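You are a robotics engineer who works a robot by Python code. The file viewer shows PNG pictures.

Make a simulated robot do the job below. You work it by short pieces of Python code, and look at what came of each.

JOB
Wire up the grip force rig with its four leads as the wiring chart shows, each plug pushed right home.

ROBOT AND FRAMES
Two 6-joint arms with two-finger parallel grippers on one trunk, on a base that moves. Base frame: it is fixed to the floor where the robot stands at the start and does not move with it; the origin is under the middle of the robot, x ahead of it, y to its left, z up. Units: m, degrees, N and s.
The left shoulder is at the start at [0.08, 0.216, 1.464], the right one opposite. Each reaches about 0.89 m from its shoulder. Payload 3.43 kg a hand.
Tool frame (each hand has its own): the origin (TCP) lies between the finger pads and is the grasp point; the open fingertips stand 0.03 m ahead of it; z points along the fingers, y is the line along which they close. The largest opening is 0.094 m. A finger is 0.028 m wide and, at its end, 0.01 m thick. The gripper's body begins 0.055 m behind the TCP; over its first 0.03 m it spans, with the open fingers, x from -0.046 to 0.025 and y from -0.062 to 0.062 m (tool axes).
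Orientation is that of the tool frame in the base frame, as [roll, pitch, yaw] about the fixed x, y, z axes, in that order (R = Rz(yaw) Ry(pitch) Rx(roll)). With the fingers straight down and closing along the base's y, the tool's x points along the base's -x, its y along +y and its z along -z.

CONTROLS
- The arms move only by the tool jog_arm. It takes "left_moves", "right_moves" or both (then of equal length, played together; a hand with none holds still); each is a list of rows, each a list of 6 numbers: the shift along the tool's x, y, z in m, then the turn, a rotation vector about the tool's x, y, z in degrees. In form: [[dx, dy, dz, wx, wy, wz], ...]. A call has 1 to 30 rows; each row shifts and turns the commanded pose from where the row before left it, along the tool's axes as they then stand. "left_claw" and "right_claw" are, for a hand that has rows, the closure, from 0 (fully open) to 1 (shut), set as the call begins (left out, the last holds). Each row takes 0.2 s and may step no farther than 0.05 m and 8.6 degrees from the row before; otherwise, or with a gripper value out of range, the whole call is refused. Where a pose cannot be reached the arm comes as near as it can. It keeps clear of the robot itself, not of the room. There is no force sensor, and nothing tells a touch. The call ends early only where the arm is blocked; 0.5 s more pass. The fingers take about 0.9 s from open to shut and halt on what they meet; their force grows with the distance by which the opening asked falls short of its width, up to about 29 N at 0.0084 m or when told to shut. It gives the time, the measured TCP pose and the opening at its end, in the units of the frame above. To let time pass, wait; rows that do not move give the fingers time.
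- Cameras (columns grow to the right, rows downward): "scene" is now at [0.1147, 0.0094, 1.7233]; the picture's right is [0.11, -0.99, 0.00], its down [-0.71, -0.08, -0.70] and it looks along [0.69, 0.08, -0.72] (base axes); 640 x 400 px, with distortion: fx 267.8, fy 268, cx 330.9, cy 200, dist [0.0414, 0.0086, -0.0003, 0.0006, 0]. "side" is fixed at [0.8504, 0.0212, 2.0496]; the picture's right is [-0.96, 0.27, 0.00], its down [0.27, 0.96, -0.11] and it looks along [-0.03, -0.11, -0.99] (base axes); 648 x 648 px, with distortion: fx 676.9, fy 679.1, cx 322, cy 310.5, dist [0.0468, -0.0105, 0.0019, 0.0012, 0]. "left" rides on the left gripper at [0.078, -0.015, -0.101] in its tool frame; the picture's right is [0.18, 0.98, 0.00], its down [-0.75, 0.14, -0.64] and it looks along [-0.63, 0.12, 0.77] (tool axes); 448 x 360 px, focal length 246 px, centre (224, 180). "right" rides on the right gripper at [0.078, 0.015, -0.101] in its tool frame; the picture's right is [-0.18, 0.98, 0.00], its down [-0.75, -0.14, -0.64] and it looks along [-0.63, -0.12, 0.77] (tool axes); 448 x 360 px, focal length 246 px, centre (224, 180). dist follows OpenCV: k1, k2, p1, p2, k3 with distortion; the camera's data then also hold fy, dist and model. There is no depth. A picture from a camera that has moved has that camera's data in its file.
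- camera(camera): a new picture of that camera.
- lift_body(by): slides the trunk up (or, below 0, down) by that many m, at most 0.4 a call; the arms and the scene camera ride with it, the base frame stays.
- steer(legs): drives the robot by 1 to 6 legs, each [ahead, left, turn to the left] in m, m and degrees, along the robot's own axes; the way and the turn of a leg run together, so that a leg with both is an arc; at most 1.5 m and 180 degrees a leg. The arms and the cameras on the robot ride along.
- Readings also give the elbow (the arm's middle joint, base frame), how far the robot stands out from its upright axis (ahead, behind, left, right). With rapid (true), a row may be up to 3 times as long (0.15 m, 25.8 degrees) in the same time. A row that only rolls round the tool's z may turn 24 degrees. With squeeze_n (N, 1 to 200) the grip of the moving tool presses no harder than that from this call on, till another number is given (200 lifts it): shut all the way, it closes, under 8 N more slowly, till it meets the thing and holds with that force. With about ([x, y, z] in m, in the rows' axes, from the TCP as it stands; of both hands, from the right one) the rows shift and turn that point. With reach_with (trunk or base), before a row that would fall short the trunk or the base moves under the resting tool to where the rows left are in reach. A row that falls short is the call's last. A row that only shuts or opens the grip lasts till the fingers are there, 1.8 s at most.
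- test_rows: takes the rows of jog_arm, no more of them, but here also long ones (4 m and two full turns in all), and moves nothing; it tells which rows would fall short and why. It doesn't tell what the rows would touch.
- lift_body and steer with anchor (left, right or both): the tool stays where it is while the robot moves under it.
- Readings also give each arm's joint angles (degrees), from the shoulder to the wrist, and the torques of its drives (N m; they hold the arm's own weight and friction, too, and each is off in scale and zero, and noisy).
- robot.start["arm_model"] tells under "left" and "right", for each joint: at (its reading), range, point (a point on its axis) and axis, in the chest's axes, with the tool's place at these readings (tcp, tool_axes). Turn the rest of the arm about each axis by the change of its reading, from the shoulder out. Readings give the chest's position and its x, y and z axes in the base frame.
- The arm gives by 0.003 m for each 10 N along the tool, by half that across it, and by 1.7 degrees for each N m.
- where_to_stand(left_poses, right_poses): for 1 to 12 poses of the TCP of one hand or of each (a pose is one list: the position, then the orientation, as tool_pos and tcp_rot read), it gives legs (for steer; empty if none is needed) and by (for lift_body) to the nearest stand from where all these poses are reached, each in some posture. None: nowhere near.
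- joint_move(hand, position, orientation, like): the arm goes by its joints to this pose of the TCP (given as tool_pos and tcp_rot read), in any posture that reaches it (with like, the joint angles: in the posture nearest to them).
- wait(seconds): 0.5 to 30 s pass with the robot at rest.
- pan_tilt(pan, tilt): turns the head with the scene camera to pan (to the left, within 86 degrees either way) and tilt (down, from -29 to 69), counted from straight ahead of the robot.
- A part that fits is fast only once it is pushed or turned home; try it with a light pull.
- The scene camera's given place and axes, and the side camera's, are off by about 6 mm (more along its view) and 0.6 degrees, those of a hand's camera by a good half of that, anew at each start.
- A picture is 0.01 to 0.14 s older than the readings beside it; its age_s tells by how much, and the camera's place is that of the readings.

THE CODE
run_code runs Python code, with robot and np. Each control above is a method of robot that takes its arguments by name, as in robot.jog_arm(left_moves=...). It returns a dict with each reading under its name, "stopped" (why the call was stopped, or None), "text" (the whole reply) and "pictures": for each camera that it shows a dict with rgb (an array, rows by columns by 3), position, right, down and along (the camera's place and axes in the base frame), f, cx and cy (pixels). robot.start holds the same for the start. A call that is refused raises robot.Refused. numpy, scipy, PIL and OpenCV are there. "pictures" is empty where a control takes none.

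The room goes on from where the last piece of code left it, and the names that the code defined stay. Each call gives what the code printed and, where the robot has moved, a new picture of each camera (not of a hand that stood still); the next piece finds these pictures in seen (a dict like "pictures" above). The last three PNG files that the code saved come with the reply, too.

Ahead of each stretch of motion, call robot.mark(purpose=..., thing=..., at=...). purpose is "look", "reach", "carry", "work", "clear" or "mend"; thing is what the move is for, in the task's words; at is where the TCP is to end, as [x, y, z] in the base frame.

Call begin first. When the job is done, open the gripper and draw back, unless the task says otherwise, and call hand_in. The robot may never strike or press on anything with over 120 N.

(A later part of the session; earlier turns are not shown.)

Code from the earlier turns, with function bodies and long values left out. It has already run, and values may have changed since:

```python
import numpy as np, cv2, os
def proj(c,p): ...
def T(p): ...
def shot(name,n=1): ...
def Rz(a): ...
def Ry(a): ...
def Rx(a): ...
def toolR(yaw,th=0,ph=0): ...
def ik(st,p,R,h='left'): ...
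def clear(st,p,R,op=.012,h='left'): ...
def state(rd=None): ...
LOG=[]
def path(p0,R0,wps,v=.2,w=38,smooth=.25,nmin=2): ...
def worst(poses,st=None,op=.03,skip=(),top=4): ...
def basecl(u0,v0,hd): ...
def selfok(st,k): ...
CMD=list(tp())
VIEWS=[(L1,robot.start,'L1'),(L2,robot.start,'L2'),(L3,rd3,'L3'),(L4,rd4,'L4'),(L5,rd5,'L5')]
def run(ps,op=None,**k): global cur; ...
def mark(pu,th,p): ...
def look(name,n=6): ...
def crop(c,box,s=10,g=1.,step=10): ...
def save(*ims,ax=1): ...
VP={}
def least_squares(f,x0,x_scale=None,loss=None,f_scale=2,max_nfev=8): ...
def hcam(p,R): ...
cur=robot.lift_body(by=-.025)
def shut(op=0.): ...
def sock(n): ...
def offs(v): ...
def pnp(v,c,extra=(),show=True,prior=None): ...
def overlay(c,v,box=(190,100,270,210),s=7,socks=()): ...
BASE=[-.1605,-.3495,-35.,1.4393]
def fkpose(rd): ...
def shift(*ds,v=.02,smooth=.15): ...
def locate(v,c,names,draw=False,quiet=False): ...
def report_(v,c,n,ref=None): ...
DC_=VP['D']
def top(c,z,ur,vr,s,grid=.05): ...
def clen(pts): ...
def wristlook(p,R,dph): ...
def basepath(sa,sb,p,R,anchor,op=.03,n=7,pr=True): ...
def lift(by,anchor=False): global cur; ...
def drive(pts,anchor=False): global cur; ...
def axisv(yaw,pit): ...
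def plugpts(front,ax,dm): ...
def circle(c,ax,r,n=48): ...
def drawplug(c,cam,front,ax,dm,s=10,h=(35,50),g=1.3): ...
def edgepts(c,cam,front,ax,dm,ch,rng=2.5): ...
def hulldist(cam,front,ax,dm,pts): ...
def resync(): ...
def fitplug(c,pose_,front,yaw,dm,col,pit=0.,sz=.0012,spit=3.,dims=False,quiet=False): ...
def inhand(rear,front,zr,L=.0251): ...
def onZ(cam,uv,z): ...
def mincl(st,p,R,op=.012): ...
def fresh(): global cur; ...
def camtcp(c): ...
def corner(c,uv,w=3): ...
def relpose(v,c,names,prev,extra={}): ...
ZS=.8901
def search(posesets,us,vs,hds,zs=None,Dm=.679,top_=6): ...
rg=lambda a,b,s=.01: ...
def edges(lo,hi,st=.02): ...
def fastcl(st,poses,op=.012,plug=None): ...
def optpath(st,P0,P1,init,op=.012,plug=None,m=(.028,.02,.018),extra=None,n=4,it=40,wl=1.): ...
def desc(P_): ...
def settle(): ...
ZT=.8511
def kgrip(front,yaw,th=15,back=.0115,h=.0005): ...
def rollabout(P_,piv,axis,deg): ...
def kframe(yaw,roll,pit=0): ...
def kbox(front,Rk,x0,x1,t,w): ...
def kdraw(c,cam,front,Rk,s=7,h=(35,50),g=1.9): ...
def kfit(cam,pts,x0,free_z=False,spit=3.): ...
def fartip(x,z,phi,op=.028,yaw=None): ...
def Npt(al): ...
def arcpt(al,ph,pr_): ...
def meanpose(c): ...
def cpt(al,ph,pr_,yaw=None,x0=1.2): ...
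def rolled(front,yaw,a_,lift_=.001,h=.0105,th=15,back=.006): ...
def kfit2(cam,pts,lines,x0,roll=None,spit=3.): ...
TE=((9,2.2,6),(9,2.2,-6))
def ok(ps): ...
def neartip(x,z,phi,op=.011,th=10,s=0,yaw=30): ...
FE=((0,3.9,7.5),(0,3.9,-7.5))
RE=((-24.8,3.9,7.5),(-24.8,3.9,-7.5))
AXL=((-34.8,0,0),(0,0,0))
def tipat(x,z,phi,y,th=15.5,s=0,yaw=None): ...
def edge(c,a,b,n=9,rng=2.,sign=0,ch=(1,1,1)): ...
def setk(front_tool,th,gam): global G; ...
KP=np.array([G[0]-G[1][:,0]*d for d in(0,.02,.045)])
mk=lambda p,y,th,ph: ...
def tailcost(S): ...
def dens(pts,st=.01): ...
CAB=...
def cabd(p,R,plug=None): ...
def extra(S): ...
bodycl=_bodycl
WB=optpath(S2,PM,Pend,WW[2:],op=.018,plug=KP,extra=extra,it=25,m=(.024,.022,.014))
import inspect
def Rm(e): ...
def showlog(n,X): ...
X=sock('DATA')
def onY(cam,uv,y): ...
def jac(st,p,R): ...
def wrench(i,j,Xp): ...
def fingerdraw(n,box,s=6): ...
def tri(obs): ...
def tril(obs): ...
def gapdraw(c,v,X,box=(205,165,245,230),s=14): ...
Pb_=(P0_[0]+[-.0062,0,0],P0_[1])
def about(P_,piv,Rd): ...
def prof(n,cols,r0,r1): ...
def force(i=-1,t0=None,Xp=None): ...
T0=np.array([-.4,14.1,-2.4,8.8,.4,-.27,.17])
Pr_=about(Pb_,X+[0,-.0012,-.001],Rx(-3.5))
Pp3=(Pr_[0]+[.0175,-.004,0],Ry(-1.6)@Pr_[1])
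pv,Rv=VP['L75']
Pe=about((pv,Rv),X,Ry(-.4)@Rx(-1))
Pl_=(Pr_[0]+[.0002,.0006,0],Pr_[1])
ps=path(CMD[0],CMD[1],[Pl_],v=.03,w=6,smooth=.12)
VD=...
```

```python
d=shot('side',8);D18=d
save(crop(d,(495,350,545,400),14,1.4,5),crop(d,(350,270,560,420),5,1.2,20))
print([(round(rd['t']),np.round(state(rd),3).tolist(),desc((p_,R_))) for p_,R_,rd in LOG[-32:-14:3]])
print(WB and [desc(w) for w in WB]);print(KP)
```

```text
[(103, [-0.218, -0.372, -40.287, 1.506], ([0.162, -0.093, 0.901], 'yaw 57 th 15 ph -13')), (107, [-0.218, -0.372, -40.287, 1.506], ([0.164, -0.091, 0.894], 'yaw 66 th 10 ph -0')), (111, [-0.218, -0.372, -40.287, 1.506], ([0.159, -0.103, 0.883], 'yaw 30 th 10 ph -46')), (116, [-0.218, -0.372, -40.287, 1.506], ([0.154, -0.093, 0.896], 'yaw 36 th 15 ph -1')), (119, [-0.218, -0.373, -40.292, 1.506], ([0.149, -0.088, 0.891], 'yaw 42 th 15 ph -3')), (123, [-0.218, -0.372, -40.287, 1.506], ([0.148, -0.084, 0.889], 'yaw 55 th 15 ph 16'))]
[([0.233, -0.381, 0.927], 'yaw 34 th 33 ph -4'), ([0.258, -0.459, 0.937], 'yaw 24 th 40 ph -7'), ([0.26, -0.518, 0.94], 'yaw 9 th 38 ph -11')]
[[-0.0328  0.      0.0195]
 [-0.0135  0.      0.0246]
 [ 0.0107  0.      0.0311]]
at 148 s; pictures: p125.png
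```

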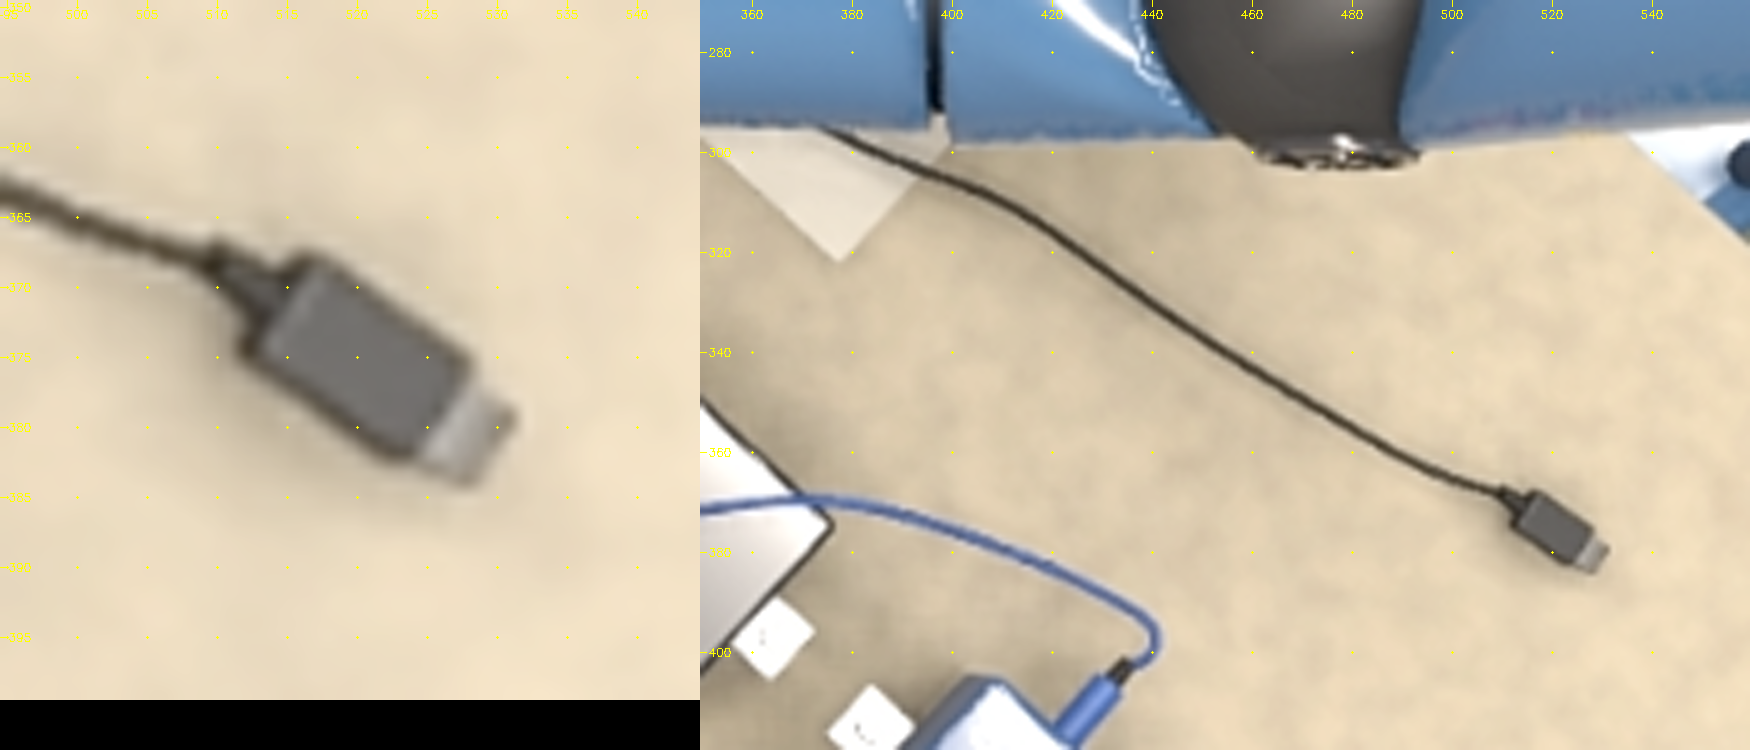

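```python
fr2=onZ(DC_,(525.9,378.7),ZT+.0078);re2=onZ(DC_,(514.3,371.3),ZT+.0078);yw2=np.degrees(np.arctan2(*(fr2-re2)[1::-1]));print(fr2,re2,yw2,np.linalg.norm(fr2-re2))
def info(st,P_,op=.027):
    k,c_=clear(st,*P_,op);return 'D %.3f q %s body %.3f self %s '%(k['D'],k['q'].round(0),bodycl(st,k),selfok(st,k))+str([x for x in c_ if not(x[1]=='finger' and x[2]=='table')][:2])
S1=(-.218,-.372,-40,1.505)
for st in[state(),S1]:
    for th_ in(12,15,18):
        print(np.round(st,3),th_,info(st,kgrip(fr2,yw2,th_,.0135,.0005)))
Xl=sock('l1');print(Xl)
for th_ in (12,15,18):
  for bk in(.0135,.015):
    Pg=kgrip(np.array([0,0,0]),0,th_,bk,.0005);ft=Pg[1].T@(np.array([0,0,ZT+.0039])-Pg[0])
    R_=toolR(0,th_,0)
    print(th_,bk,ft.round(4),[info(S1,(Xl+[du,0,0]-R_@ft,R_),.016) for du in(-.016,0)])
```

```text
[0.4944 0.101  0.8589] [0.5099 0.0834 0.8589] 131.4004760641341 0.023452503800754705
[ -0.211  -0.296 -40.002   1.506] 12 D 0.713 q [ 71.  48.  12.  14. -59.  93.] body 0.412 self True [(0.0036, 'cam', 'wall'), (0.0377, 'body', 'wall')]
[ -0.211  -0.296 -40.002   1.506] 15 D 0.713 q [ 73.  48.  12.  17. -59.  90.] body 0.412 self True [(0.0085, 'cam', 'wall'), (0.0408, 'body', 'wall')]
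[ -0.211  -0.296 -40.002   1.506] 18 D 0.713 q [ 74.  47.  12.  21. -59.  87.] body 0.412 self True [(0.0136, 'cam', 'wall'), (0.044, 'body', 'wall')]
[ -0.218  -0.372 -40.      1.505] 12 D 0.752 q [ 77.  50.  12.  14. -62.  88.] body 0.424 self True [(0.0036, 'cam', 'wall'), (0.0377, 'body', 'wall')]
[ -0.218  -0.372 -40.      1.505] 15 D 0.753 q [ 78.  50.  12.  17. -63.  85.] body 0.424 self True [(0.0085, 'cam', 'wall'), (0.0408, 'body', 'wall')]
[ -0.218  -0.372 -40.      1.505] 18 D 0.754 q [ 79.  50.  12.  20. -63.  83.] body 0.424 self True [(0.0136, 'cam', 'wall'), (0.044, 'body', 'wall')]
[ 0.2912 -0.6908  0.8901]
12 0.0135 [-0.0265  0.      0.0239] ["D 0.660 q [-14.  34.  43.  10. -84.  52.] body 0.227 self True [(0.0051, 'cam', 'gusset'), (0.0091, 'fore', 'chart')]", "D 0.668 q [-13.  37.  38.  10. -82.  51.] body 0.243 self True [(0.0053, 'finger', 'box'), (0.0205, 'cam', 'gusset')]"]
12 0.015 [-0.028   0.      0.0236] ["D 0.659 q [-14.  34.  44.  10. -85.  53.] body 0.226 self True [(0.0036, 'cam', 'gusset'), (0.0081, 'fore', 'chart')]", "D 0.667 q [-13.  37.  38.  10. -83.  51.] body 0.241 self True [(0.0065, 'finger', 'box'), (0.0191, 'cam', 'gusset')]"]
15 0.0135 [-0.0262  0.      0.0232] ["D 0.667 q [-13.  37.  38.  12. -84.  51.] body 0.240 self True [(0.0134, 'cam', 'gusset'), (0.0179, 'finger', 'box')]", "D 0.675 q [-12.  40.  31.  12. -81.  49.] body 0.258 self True [(0.0034, 'finger', 'box'), (0.0288, 'cam', 'gusset')]"]
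15 0.015 [-0.0276  0.      0.0228] ["D 0.666 q [-13.  36.  39.  12. -84.  51.] body 0.238 self True [(0.0119, 'cam', 'gusset'), (0.0168, 'fore', 'chart')]", "D 0.674 q [-12.  40.  32.  12. -82.  49.] body 0.256 self True [(0.0043, 'finger', 'box'), (0.0274, 'cam', 'gusset')]"]
18 0.0135 [-0.0258  0.      0.0226] ["D 0.674 q [-12.  40.  32.  14. -83.  49.] body 0.255 self True [(0.0156, 'finger', 'box'), (0.0218, 'cam', 'gusset')]", "D 0.683 q [-11.  46.  20.  14. -78.  46.] body 0.280 self True [(0.0018, 'finger', 'box'), (0.0338, 'block', 'box')]"]
18 0.015 [-0.0272  0.      0.0221] ["D 0.674 q [-12.  39.  32.  14. -83.  49.] body 0.253 self True [(0.017, 'finger', 'box'), (0.0203, 'cam', 'gusset')]", "D 0.682 q [-11.  45.  22.  14. -79.  46.] body 0.277 self True [(0.0024, 'finger', 'box'), (0.0338, 'block', 'box')]"]
at 148 s; pictures: none, as the robot has not moved
```

```python
def ovh(uv,z): return T(onZ(DC_,uv,z))
print(ovh((431,404.5+5),ZS),sock('B'))
fr2=ovh((525.9,378.7),ZT+.0078);re2=ovh((514.3,371.3),ZT+.0078);yw2=np.degrees(np.arctan2(*(fr2-re2)[1::-1]));print(fr2,re2,yw2,np.linalg.norm(fr2-re2))
for st in[state(),S1]:
    for th_ in(12,15,18):
        print(np.round(st,3),th_,info(st,kgrip(fr2,yw2,th_,.0135,.0005)))
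```

```text
[ 0.2702 -0.221   0.8901] [ 0.2916 -0.2228  0.8901]
[ 0.1143 -0.1317  0.8589] [ 0.1184 -0.1548  0.8589] 100.10047606413407 0.02345250380075472
[ -0.211  -0.296 -40.002   1.506] 12 D 0.445 q [ 70. -33. 112.  11. -83.  68.] body -0.029 self False [(0.0814, 'body', 'table'), (0.0815, 'block', 'table')]
[ -0.211  -0.296 -40.002   1.506] 15 D 0.448 q [ 75. -32. 111.  14. -86.  63.] body -0.028 self False [(0.0786, 'block', 'table'), (0.0798, 'body', 'table')]
[ -0.211  -0.296 -40.002   1.506] 18 D 0.453 q [ 79. -31. 110.  16. -88.  59.] body -0.025 self False [(0.0756, 'block', 'table'), (0.0779, 'body', 'table')]
[ -0.218  -0.372 -40.      1.505] 12 D 0.464 q [ 89. -24. 107.   9. -91.  51.] body 0.011 self False [(0.0814, 'body', 'table'), (0.0815, 'block', 'table')]
[ -0.218  -0.372 -40.      1.505] 15 D 0.469 q [ 92. -23. 106.  11. -93.  48.] body 0.019 self False [(0.0786, 'block', 'table'), (0.0798, 'body', 'table')]
[ -0.218  -0.372 -40.      1.505] 18 D 0.475 q [ 94. -22. 105.  13. -96.  46.] body 0.027 self False [(0.0756, 'block', 'table'), (0.0779, 'body', 'table')]
at 148 s; pictures: none, as the robot has not moved
```

```python
Pk=kgrip(fr2,yw2,15,.014,.0005);Pka=(Pk[0]+[0,0,.035],Pk[1]);print(desc(Pk))
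S0=(-.2135,-.2945,-40,1.506);out=[]
for hd in(-40,-35,-30,-25,-20,-15):
    for u0 in rg(-.36,-.2,.01):
        for v0 in rg(-.44,-.28,.02):
            st=(u0,v0,hd,1.505);b=basecl(u0,v0,hd)
            if b[0]<.025 or b[2]<.003: continue
            ks=[ik(st,*P_) for P_ in(Pk,Pka)]
            if min(bodycl(st,k) for k in ks)<.097 or max(k['q'][0] for k in ks)>98: continue
            dd=lambda s:np.hypot(u0-s[0],v0-s[1])+.25*np.radians(abs(hd-s[2]))
            out.append((round(dd(S0)+dd(S1),3),st,round(min(bodycl(st,k) for k in ks),3),ks[0]['q'].round(0)))
out.sort(key=lambda x:x[0])
for o in out[:8]: print(o)
for hd in(-35,-30,-25,-20): print([o for o in out if o[1][2]==hd][:1])
```

```text
([0.118, -0.151, 0.884], 'yaw 100 th 15 ph -0')
(np.float64(0.247), (-0.3, -0.42, -40, 1.505), np.float64(0.101), array([ 85.,  -9.,  95.,  12., -95.,  55.]))
(np.float64(0.252), (-0.28, -0.44, -40, 1.505), np.float64(0.102), array([ 90.,  -9.,  95.,  11., -96.,  50.]))
(np.float64(0.256), (-0.32, -0.4, -40, 1.505), np.float64(0.103), array([ 79.,  -9.,  95.,  13., -93.,  61.]))
(np.float64(0.257), (-0.33, -0.38, -40, 1.505), np.float64(0.099), array([ 75.,  -9.,  95.,  14., -92.,  65.]))
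(np.float64(0.262), (-0.31, -0.42, -40, 1.505), np.float64(0.108), array([ 83.,  -8.,  94.,  13., -94.,  57.]))
(np.float64(0.263), (-0.29, -0.44, -40, 1.505), np.float64(0.109), array([ 89.,  -8.,  94.,  12., -95.,  51.]))
(np.float64(0.265), (-0.34, -0.36, -40, 1.505), np.float64(0.098), array([ 71., -10.,  96.,  14., -91.,  69.]))
(np.float64(0.273), (-0.33, -0.4, -40, 1.505), np.float64(0.111), array([ 78.,  -8.,  94.,  13., -93.,  62.]))
[(np.float64(0.291), (-0.3, -0.42, -35, 1.505), np.float64(0.098), array([ 76., -10.,  96.,  13., -94.,  59.]))]
[(np.float64(0.326), (-0.32, -0.38, -30, 1.505), np.float64(0.097), array([ 58., -10.,  96.,  14., -91.,  72.]))]
[(np.float64(0.352), (-0.31, -0.38, -25, 1.505), np.float64(0.097), array([ 50., -11.,  97.,  14., -90.,  74.]))]
[(np.float64(0.36), (-0.3, -0.34, -20, 1.505), np.float64(0.097), array([ 34., -13.,  99.,  15., -87.,  85.]))]
at 148 s; pictures: none, as the robot has not moved
```

```python
PM1=mk((.202,-.295,.935),55,22,0);SK=(-.32,-.40,-40,1.505)
mark('clear','black plug in AMP DATA',PM1[0])
shut(.027)
c=look('L78',12);relpose('L78',c,['CH3','CH2','CH1'],'prev',{'cb':1})
save(*gapdraw(c,'L78',X,(195,125,255,225),8))
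VD={n:(c_,v) for c_,v,n in VIEWS};n='L78';print(186,prof(n,(218,223),186,208).round(0),147,prof(n,(230,232),147,161).round(0))
cam=hcam(*VP[n]);print([(proj(cam,X+[-g_,.002,.0039]).round(1),proj(cam,X+[-g_-.0248,.006,-.0039]).round(1)) for g_ in(0,.002)])
print(T([0,0,0]),info(state(),PM1),info(SK,PM1),info(S1,PM1));basepath(state(),SK,*PM1,True);print(len(CAB),CAB[:,:].round(3)[::4])
```

```text
t 148.5 cmd [ 0.263  -0.5621  0.9156] meas-cmd mm [2.4 3.  0.9] rot [-0.16 -0.05  0.06] open 0.0269 
 q [-9.9, 29.5, 0.0, 49.8, 8.4, -92.6, 50.0] tq [-0.94, 12.36, -2.39, 7.72, 0.35, -0.2, 0.19] st [ -0.2145  -0.2948 -40.037    1.5062]
L78 CH3 [24, 24, 24, 24]; L78 CH2 [24, 24, 24, 24]; L78 CH1 [13, 11, 0, 0]; 
L78 d mm [-0.48 -1.47  0.23] deg [ 0.36 -0.19 -0.03] rms px 0.23
186 [16. 23. 25. 28. 29. 32. 32. 34. 35. 14. 25. 32. 34. 37. 40. 46. 53. 13.  3.  6.  6.  7.] 147 [89. 88. 87. 86. 87. 86. 88. 88. 88. 73. 66. 34. 14.  7.]
[(array([215.9, 197.2]), array([227.3, 157.2])), (array([216.4, 194.4]), array([227.9, 154.2]))]
[-0.3606  0.0388  0.    ] D 0.465 q [  29.  -14.  107.   20. -101.   69.] body 0.100 self True [(0.043, 'cam', 'chart'), (0.0545, 'body', 'bar')] D 0.531 q [  48.    2.   91.   17. -108.   50.] body 0.166 self True [(0.043, 'cam', 'chart'), (0.0545, 'body', 'bar')] D 0.464 q [  46.  -14.  107.   17. -107.   52.] body 0.087 self True [(0.043, 'cam', 'chart'), (0.0545, 'body', 'bar')]
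anchor [ 0.202 -0.295  0.935] worst (0.043, 'cam', 'chart') Dmax 0.531 q6 -108 leg 0.036 rod 0.06
49 [[ 0.29  -0.222  0.89 ]
 [ 0.255 -0.222  0.89 ]
 [ 0.244 -0.249  0.899]
 [ 0.254 -0.28   0.909]
 [ 0.27  -0.32   0.925]
 [ 0.29  -0.343  0.932]
 [ 0.314 -0.362  0.933]
 [ 0.337 -0.382  0.933]
 [ 0.363 -0.412  0.931]
 [ 0.376 -0.44   0.923]
 [ 0.385 -0.47   0.91 ]
 [ 0.385 -0.51   0.89 ]
 [ 0.385 -0.55   0.87 ]]
at 149 s; pictures: scene, left, side, p126.png
```

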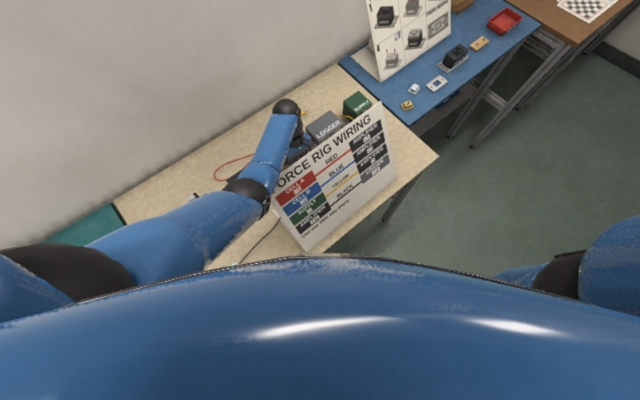

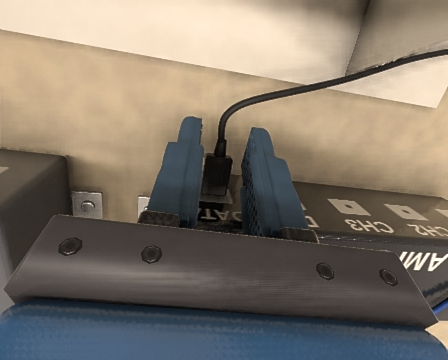

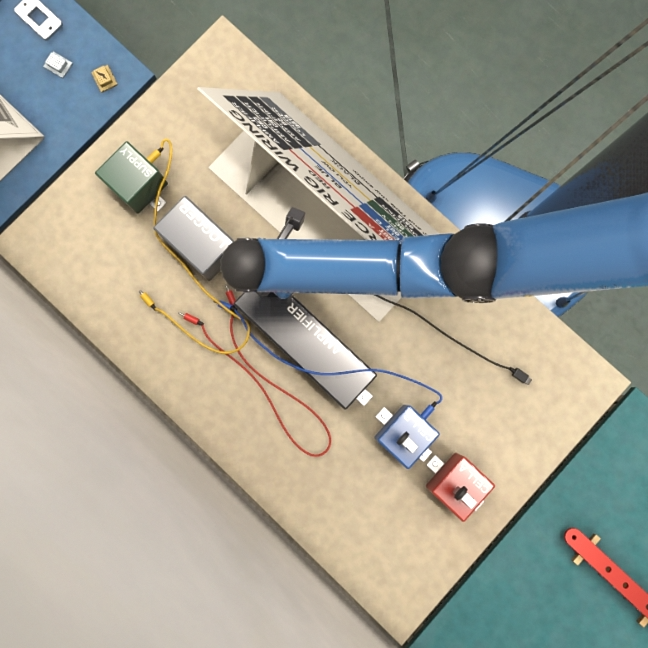

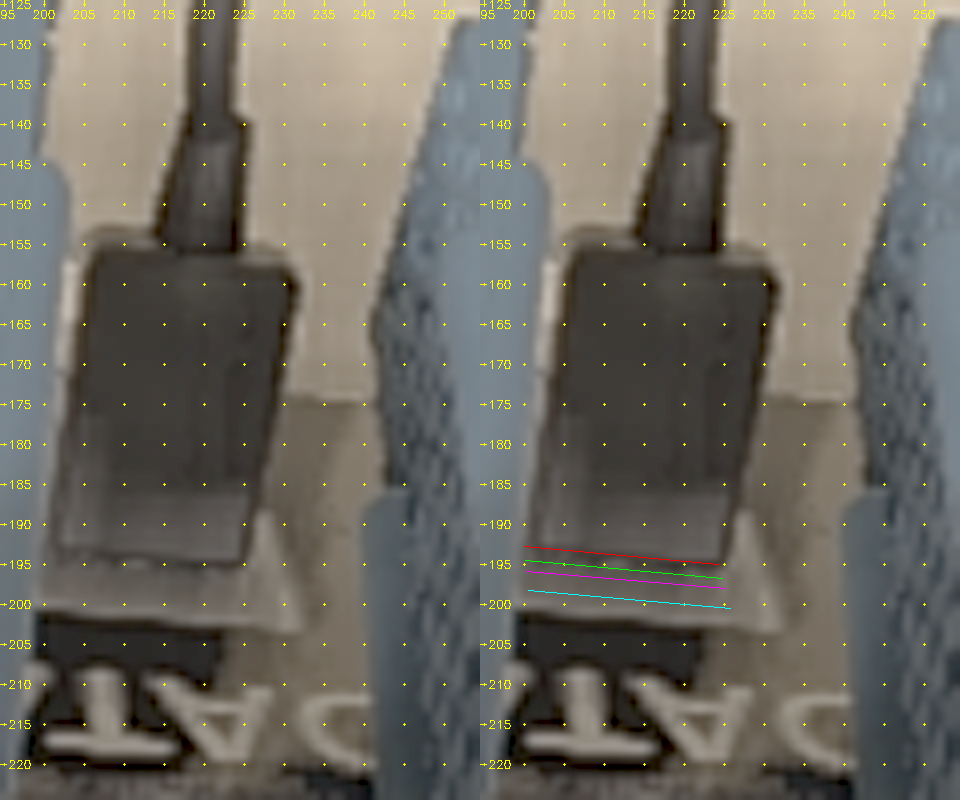

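```python
st=state();print(BASE);BASE[3]=1.505
PM1=mk((.195,-.29,.935),55,22,0)
P1_=mk((.2625,-.565,.943),0,23,-7)
print(info(st,P1_))
W_=optpath(st,P1_,PM1,[WB[2],WB[1],WB[0]],op=.027,m=(.022,.02,.014),extra=lambda S:600*sum(max(0,.03-cabd(p,R))**2 for p,R in S),it=25)
for w in W_: print(desc(w))
ps=path(CMD[0],CMD[1],[P1_]+W_+[PM1],v=.14,w=30,smooth=.22)
worst(ps,op=.027);a,h,f,D,q,bc=fastcl(st,ps,.027);print(a.round(3),h.round(3),f.round(3),bc.min(),[round((p-R@[0,0,-.03])[2],3) for p,R in ps[:8]],[round(p[1],3) for p,R in ps[:8]]);ok(ps)
```

```text
[np.float64(-0.2133691804168968), np.float64(-0.29477922273944324), np.float64(-40.031351298653576), np.float64(1.5056999999999998)]
D 0.659 q [ -9.  35.  43.  13. -99.  50.] body 0.242 self True [(0.017, 'finger', 'box'), (0.0259, 'fore', 'chart')]
cost 0.1312 arm 0.021 hand 0.027 finger 0.014 D 0.659 q6 -109 body 0.095
([0.269, -0.51, 0.951], 'yaw 11 th 36 ph -8')
([0.252, -0.44, 0.941], 'yaw 27 th 35 ph -5')
([0.224, -0.365, 0.936], 'yaw 40 th 29 ph -3')
n 15 Dmax 0.657 qmin [ -10.  -15.   45.    9. -109.   50.] qmax [ 30.  34. 108.  28. -94.  68.]
   [('fore', 'chart', 0.0059, 0), ('finger', 'box', 0.0105, 0), ('cam', 'chart', 0.0267, 11), ('block', 'box', 0.034, 8)]
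[0.006 0.019 0.023 0.021 0.022 0.021 0.028 0.042 0.056 0.069 0.083 0.089 0.095 0.107 0.11 ] [0.035 0.039 0.047 0.045 0.042 0.039 0.036 0.034 0.034 0.035 0.031 0.027 0.032 0.04  0.043] [0.011 0.014 0.016 0.015 0.014 0.014 0.014 0.017 0.023 0.029 0.036 0.046 0.051 0.051 0.051] 0.09535656742606119 [np.float64(0.892), np.float64(0.908), np.float64(0.917), np.float64(0.921), np.float64(0.924), np.float64(0.924), np.float64(0.921), np.float64(0.918)] [np.float64(-0.563), np.float64(-0.562), np.float64(-0.552), np.float64(-0.535), np.float64(-0.518), np.float64(-0.496), np.float64(-0.47), np.float64(-0.444)]
every row is in reach
at 149 s; pictures: scene, side
```

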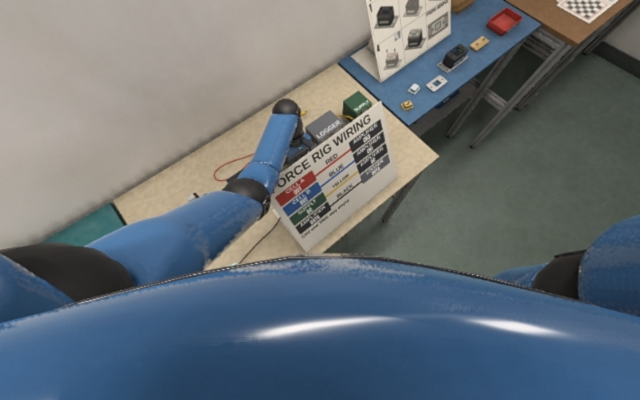

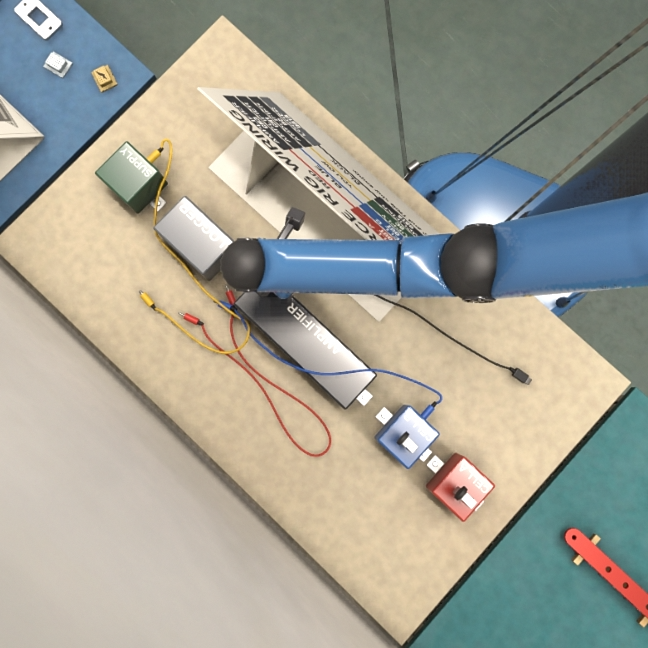

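```python
mark('reach','second black plug',Pk[0])
if ok(ps):
    run(ps)
    if not cur['stopped']:
        drive([SK[:3]],anchor=True);print(np.array(state()));resync()
        d=shot('side',6);D19=d;save(crop(d,(200,230,330,330),8,1.4,10),crop(d,(470,330,570,430),8,1.2,10))
```

```text
every row is in reach
t 151.8 cmd [ 0.195 -0.29   0.935] meas-cmd mm [1.1 1.9 1. ] rot [-0.05 -0.08  0.24] open 0.0269 
 q [30.2, -15.7, 0.0, 108.4, 20.4, -101.5, 67.8] tq [-0.44, 3.64, -2.49, 10.12, 0.72, -0.27, 0.16] st [ -0.2141  -0.2953 -40.037    1.5057]
drive t 155.4 None [ -0.3169  -0.398  -40.0314   1.5061] [-0.837, 0.003] meas-cmd [3.5 2.9 0.1] [0.  0.  0.4]
[ -0.3169  -0.398  -40.0314   1.5061]
fk-cmd [ 3.7  2.9 -0.4] meas-cmd [3.5 2.9 0.1]
at 155 s; pictures: scene, right, left, side, p127.png
```

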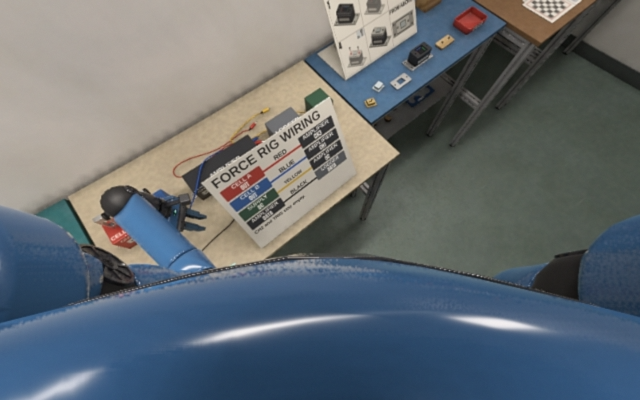

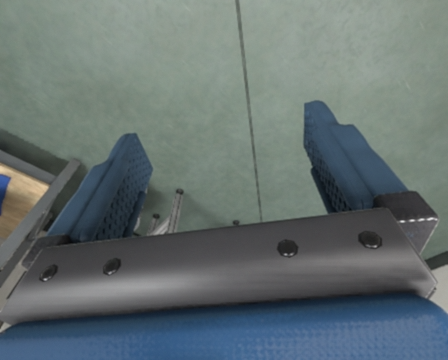

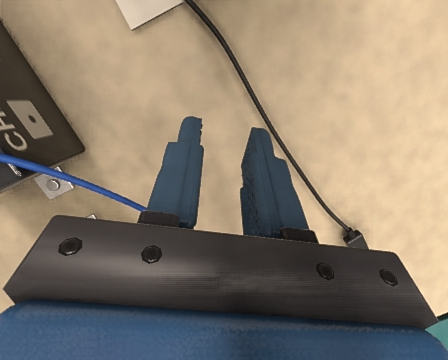

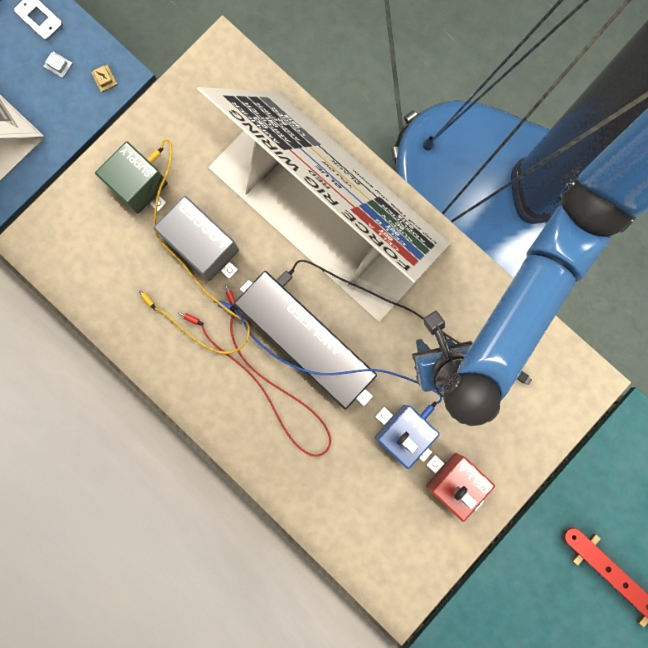

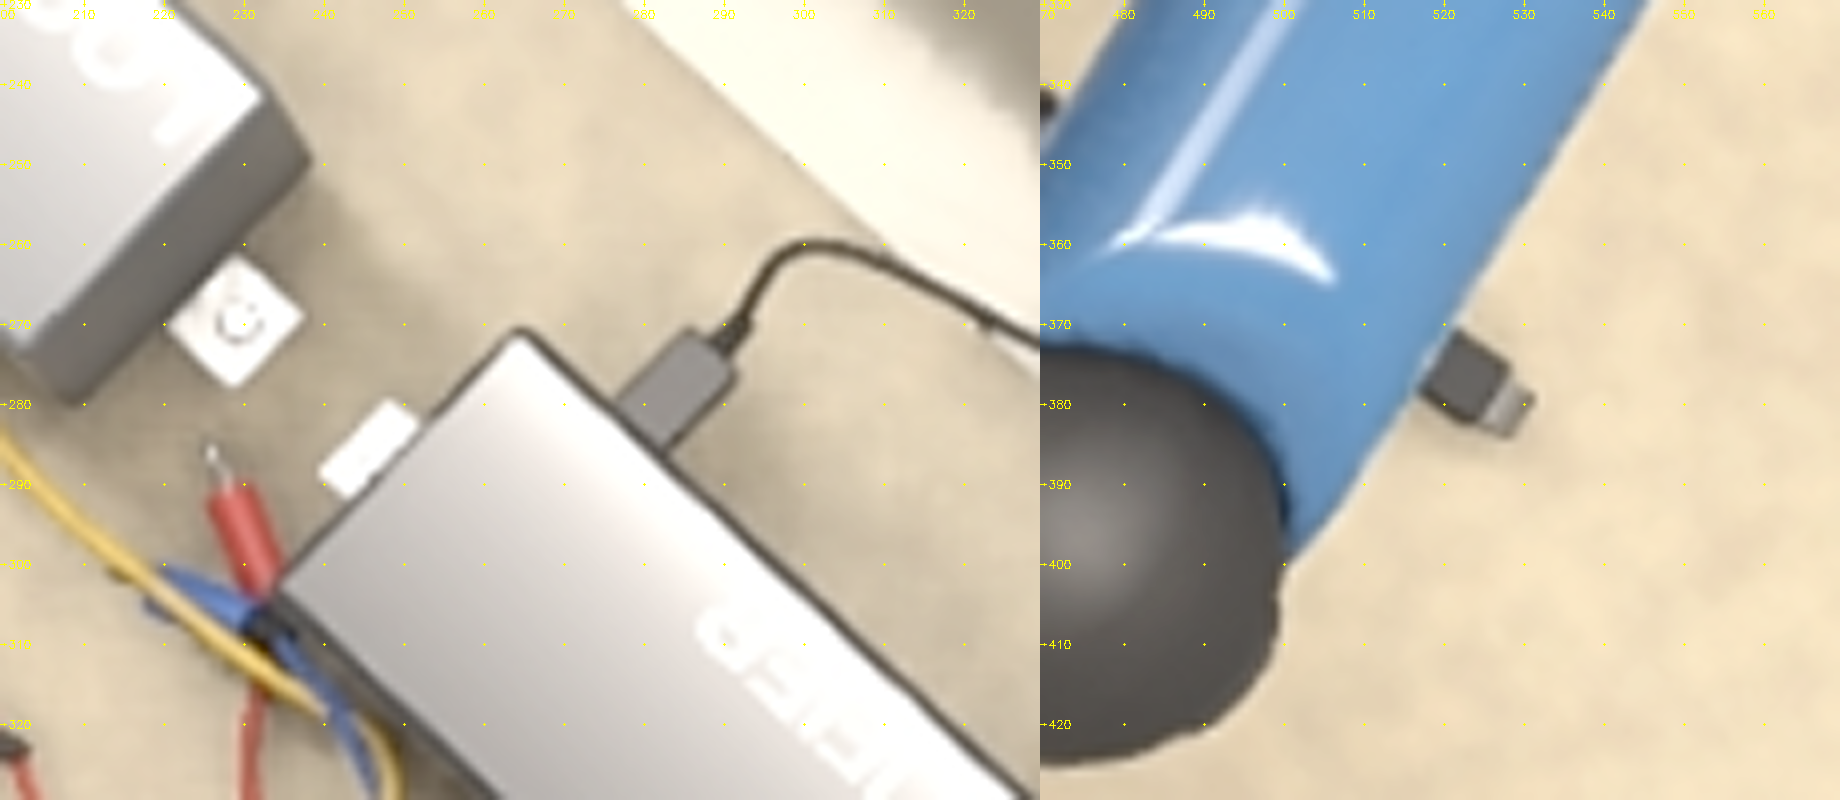

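```python
CMD[0]=CMD[0]+[.0035,.0029,0];CMD[1]=Rz(.25)@CMD[1]
Pk=kgrip(fr2,yw2,15,.014,.0005);Pka=(Pk[0]-Pk[1][:,2]*.0+[0,0,.022],Pk[1])
ps=path(CMD[0],CMD[1],[((CMD[0]+Pka[0])/2+[0,0,.01],toolR(78,18,0)),Pka],v=.16,w=38,smooth=.22)
worst(ps,op=.028);print(min(bodycl(state(),ik(state(),*p)) for p in ps))
mark('reach','second black plug',Pk[0])
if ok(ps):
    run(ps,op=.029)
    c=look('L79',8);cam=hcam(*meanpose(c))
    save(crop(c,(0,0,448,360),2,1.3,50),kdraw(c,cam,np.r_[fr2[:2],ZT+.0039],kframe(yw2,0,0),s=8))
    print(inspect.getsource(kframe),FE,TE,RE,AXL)
```

```text
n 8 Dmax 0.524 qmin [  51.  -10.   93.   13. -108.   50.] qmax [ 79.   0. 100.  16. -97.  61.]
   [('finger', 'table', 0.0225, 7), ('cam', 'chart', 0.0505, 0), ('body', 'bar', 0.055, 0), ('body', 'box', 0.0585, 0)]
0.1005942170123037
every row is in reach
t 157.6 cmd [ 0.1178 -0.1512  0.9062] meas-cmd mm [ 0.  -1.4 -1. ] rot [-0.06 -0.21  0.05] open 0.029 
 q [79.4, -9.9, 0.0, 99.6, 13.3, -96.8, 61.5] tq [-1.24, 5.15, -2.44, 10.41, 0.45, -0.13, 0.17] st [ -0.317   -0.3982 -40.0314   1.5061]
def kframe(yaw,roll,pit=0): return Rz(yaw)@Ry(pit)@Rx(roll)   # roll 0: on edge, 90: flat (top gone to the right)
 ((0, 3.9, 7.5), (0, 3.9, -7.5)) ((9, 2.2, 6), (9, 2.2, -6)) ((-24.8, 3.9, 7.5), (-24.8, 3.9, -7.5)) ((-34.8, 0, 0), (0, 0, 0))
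at 158 s; pictures: scene, left, side, p128.png
```

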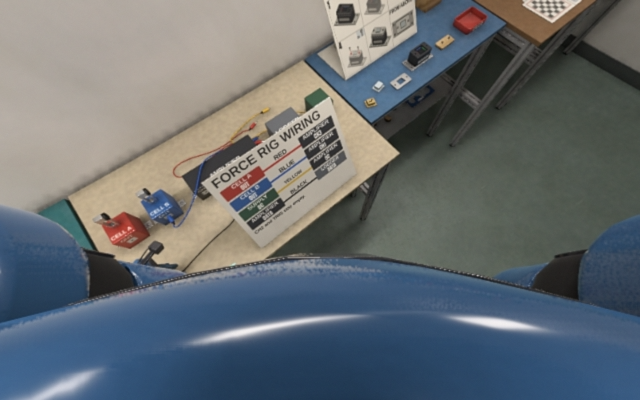

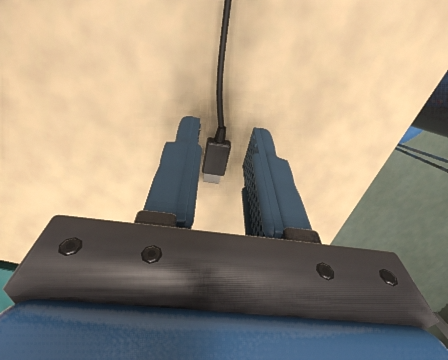

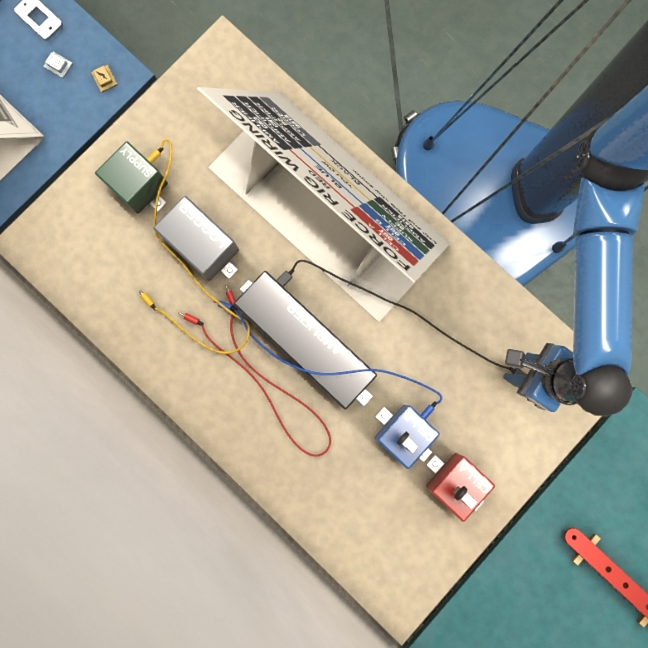

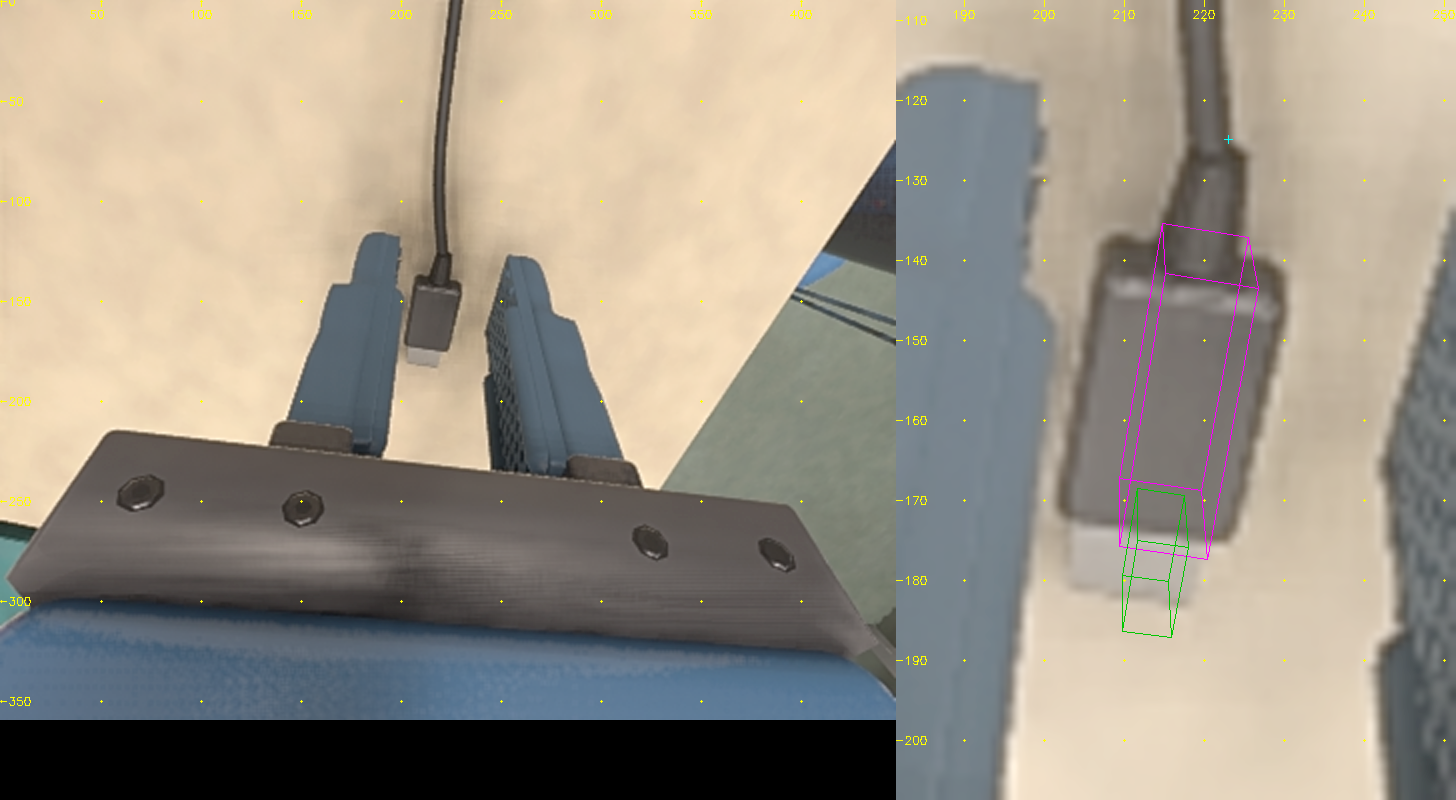

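```python
pts=[((0,3.6,7.7),(202.3,172.3)),((0,3.6,-7.7),(223.7,175.3)),((-24.6,3.6,7.7),(206.5,143.2)),((-24.6,3.6,-7.7),(229.8,146.6)),((-24.6,-3.6,7.5),(207.5,137.2)),((-24.6,-3.6,-7.5),(229,141))]
fr_,Rk,an=kfit2(cam,pts,[],(fr2[0],fr2[1],yw2,90),roll=None,spit=2.)
print(fr_,an);save(kdraw(c,cam,fr_,Rk,s=12))
mp=meanpose(c);print((mp[0]-CMD[0])*1000)
print([ (x_,proj(cam,fr_+Rk@np.array([x_,2.2,0])/1e3).round(1)) for x_ in(7,8,9)])
```

```text
front [ 0.1153 -0.1311  0.8545] yaw roll pitch [101.   91.4   9. ] cost 40.2
[ 0.1153 -0.1311  0.8545] [100.961   91.4448   8.984 ]
[ 0.3666 -0.8831 -0.9925]
[(7, array([211.6, 181.7])), (8, array([211.4, 182.8])), (9, array([211.2, 183.9]))]
at 158 s; pictures: p129.png
```

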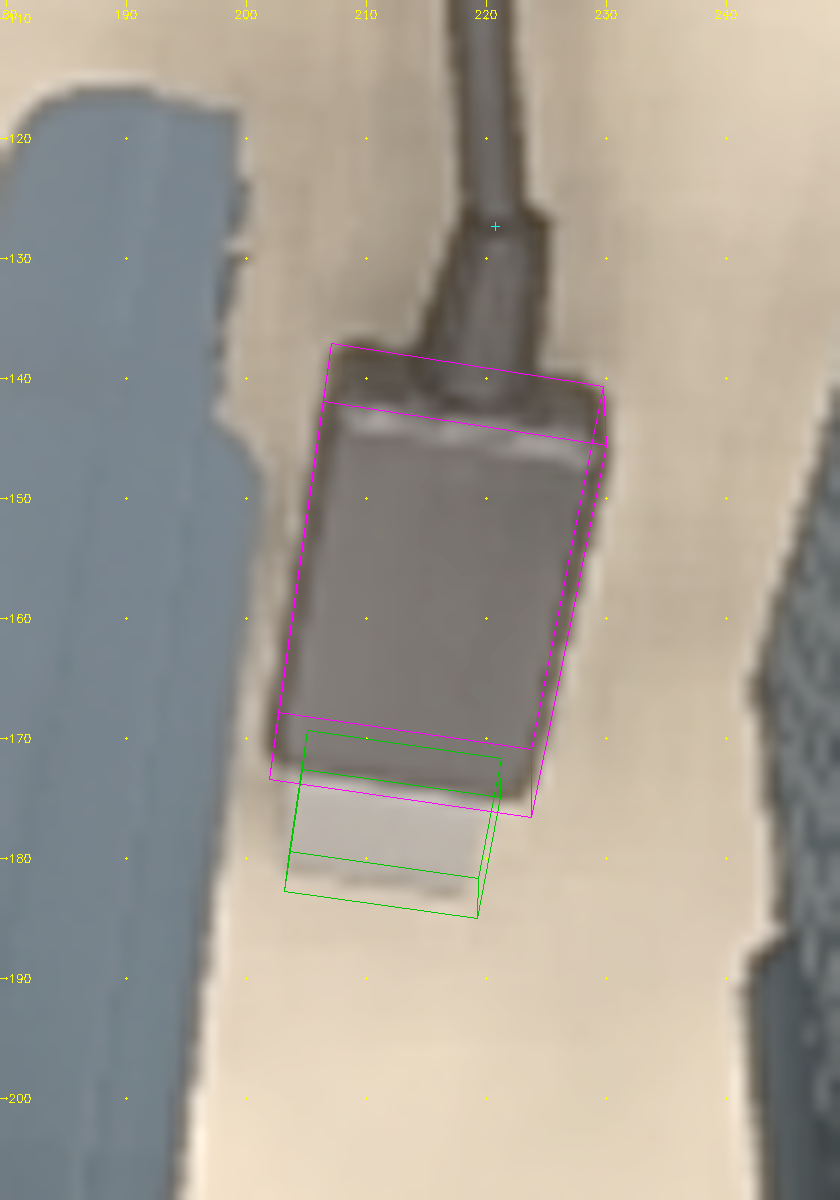

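```python
VD={n:(c_,v) for c_,v,n in VIEWS}
def lineprof(img,a,b,n0,n1,st=.25):
    "mean grey across the line a-b, along its normal"
    a,b=np.array(a,float),np.array(b,float);t=(b-a)/np.linalg.norm(b-a);nn=np.array([-t[1],t[0]]);s=np.arange(n0,n1,st)
    Pq=a[None,None]+np.linspace(0,1,12)[None,:,None]*(b-a)+s[:,None,None]*nn
    g=cv2.remap(img.astype(np.float32).mean(2),Pq[...,0].astype(np.float32),Pq[...,1].astype(np.float32),cv2.INTER_CUBIC).mean(1);return s,g
import matplotlib
```

```text
Traceback (most recent call last):
  File "code210", line 7, in <module>
    import matplotlib
ModuleNotFoundError: No module named 'matplotlib'
at 158 s; pictures: none, as the robot has not moved
```

```python
save(*[crop(VD[n][0],(195,125,245,205),8,2.0,5) for n in['L62','L63','L72','L78']],crop(VD['L79'][0],(195,125,245,205),8,1.3,5))
```

```text
at 158 s; pictures: p130.png
```

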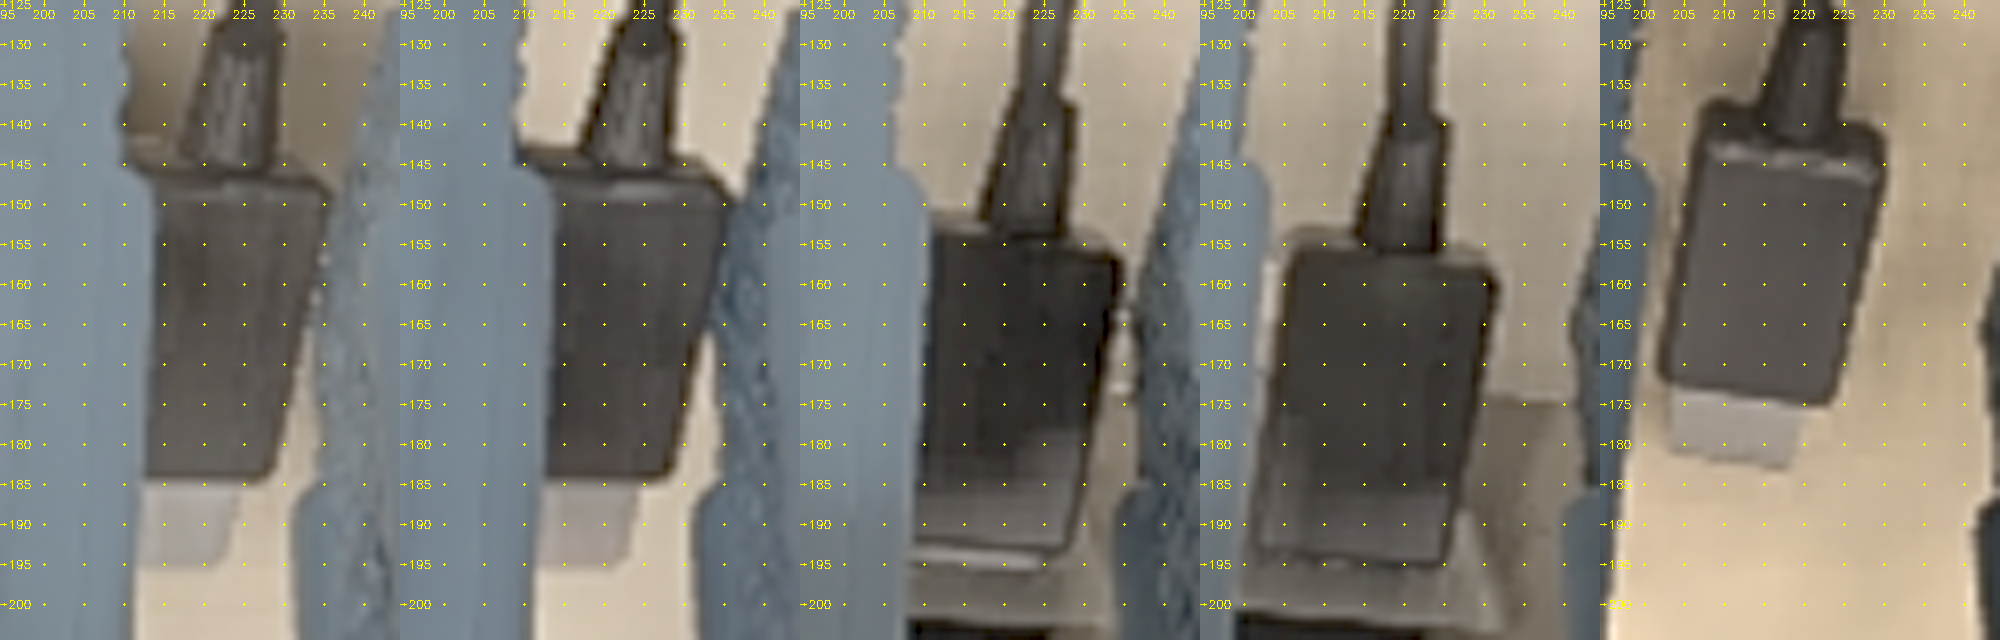

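```python
def pf(n,a,b,n0=-4,n1=4.1,st=1): 
    s,g=lineprof(VD[n][0]['rgb'],a,b,n0,n1,st);print(n,a,b,g.round(0))
def kfit3(cam,lines,x0,table=True,fix=None):
    "flat plug: x front, yaw, pitch (tip down), roll (left up); lines in plug axes (x tip, y left, z up), mm"
    def un(x): return x[:3],Rz(np.degrees(x[3]))@Ry(np.degrees(x[4]))@Rx(np.degrees(x[5]))
    Cn=np.array([(a,b,-3.9) for a in(-.3,-24.5) for b in(7.5,-7.5)]+[(8.8,b,-2.25) for b in(6,-6)])/1e3
    def f(x):
        fr_,Rk=un(x);r=[]
        for pa,pb,q in lines:
            a,b=proj(cam,fr_+Rk@np.array(pa)/1e3),proj(cam,fr_+Rk@np.array(pb)/1e3);d=(b-a)/np.linalg.norm(b-a);r.append((d[0]*(q[1]-a[1])-d[1]*(q[0]-a[0]))/.3)
        if table: r.append(((fr_+Cn@Rk.T)[:,2].min()-ZT)/.0006)
        if fix: r+=fix(x)
        return np.r_[r,x[5]/np.radians(6)]
    o=least_squares(f,np.r_[x0[:3],np.radians(x0[3:])]);x=o.x;sd=np.sqrt(np.diag(np.linalg.inv(o.jac.T@o.jac)))
    print('front',x[:3].round(4),'yaw pitch roll',np.degrees(x[3:]).round(1),'sd',(sd[:3]*1e3).round(1),np.degrees(sd[3:]).round(1),'res',(f(x)*.3).round(1));return (*un(x),np.degrees(x[3:]))
eFT=((-.3,7,3.6),(-.3,-7,3.6));eRT=((-24.5,7,3.6),(-24.5,-7,3.6));eRB=((-24.5,7,-3.6),(-24.5,-7,-3.6));eTT=((8.8,6,2.25),(8.8,-6,2.25))
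eL=((0,7.9,3),(-24,7.9,3));eR=((0,-7.9,3),(-24,-7.9,3));eRel=((-34.8,2,-1.5),(-34.8,-2,-1.5))
pf('L79',(206,173),(212,174));pf('L79',(214,174),(220,175));pf('L79',(209,143),(214,144));pf('L79',(222,145),(227,146));pf('L79',(208,137),(213,138));pf('L79',(226,140),(228,140));pf('L79',(205,181),(216,182))
pf('L79',(206,147),(205,153));pf('L79',(203,164),(202,170));pf('L79',(229,150),(228,156));pf('L79',(225,168),(224,173))
```

```text
L79 (206, 173) (212, 174) [ 63.  63.  61.  54.  86. 140. 136. 132. 132.]
L79 (214, 174) (220, 175) [ 61.  61.  60.  54.  75. 139. 140. 136. 134.]
L79 (209, 143) (214, 144) [29. 30. 36. 58. 90. 76. 56. 59. 61.]
L79 (222, 145) (227, 146) [33. 33. 40. 66. 94. 77. 52. 52. 52.]
L79 (208, 137) (213, 138) [87. 86. 89. 83. 42. 30. 34. 34. 37.]
L79 (226, 140) (228, 140) [102.  98.  91.  94.  49.  32.  37.  38.  49.]
L79 (205, 181) (216, 182) [133. 132. 132. 127. 119. 139. 163. 163. 163.]
L79 (206, 147) (205, 153) [62. 63. 62. 44. 44. 92. 98. 94. 90.]
L79 (203, 164) (202, 170) [ 66.  68.  68.  47.  48. 106. 129.  97.  69.]
L79 (229, 150) (228, 156) [135. 139. 145. 129.  54.  43.  53.  53.  53.]
L79 (225, 168) (224, 173) [141. 143. 142. 130.  64.  55.  63.  61.  61.]
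at 158 s; pictures: none, as the robot has not moved
```

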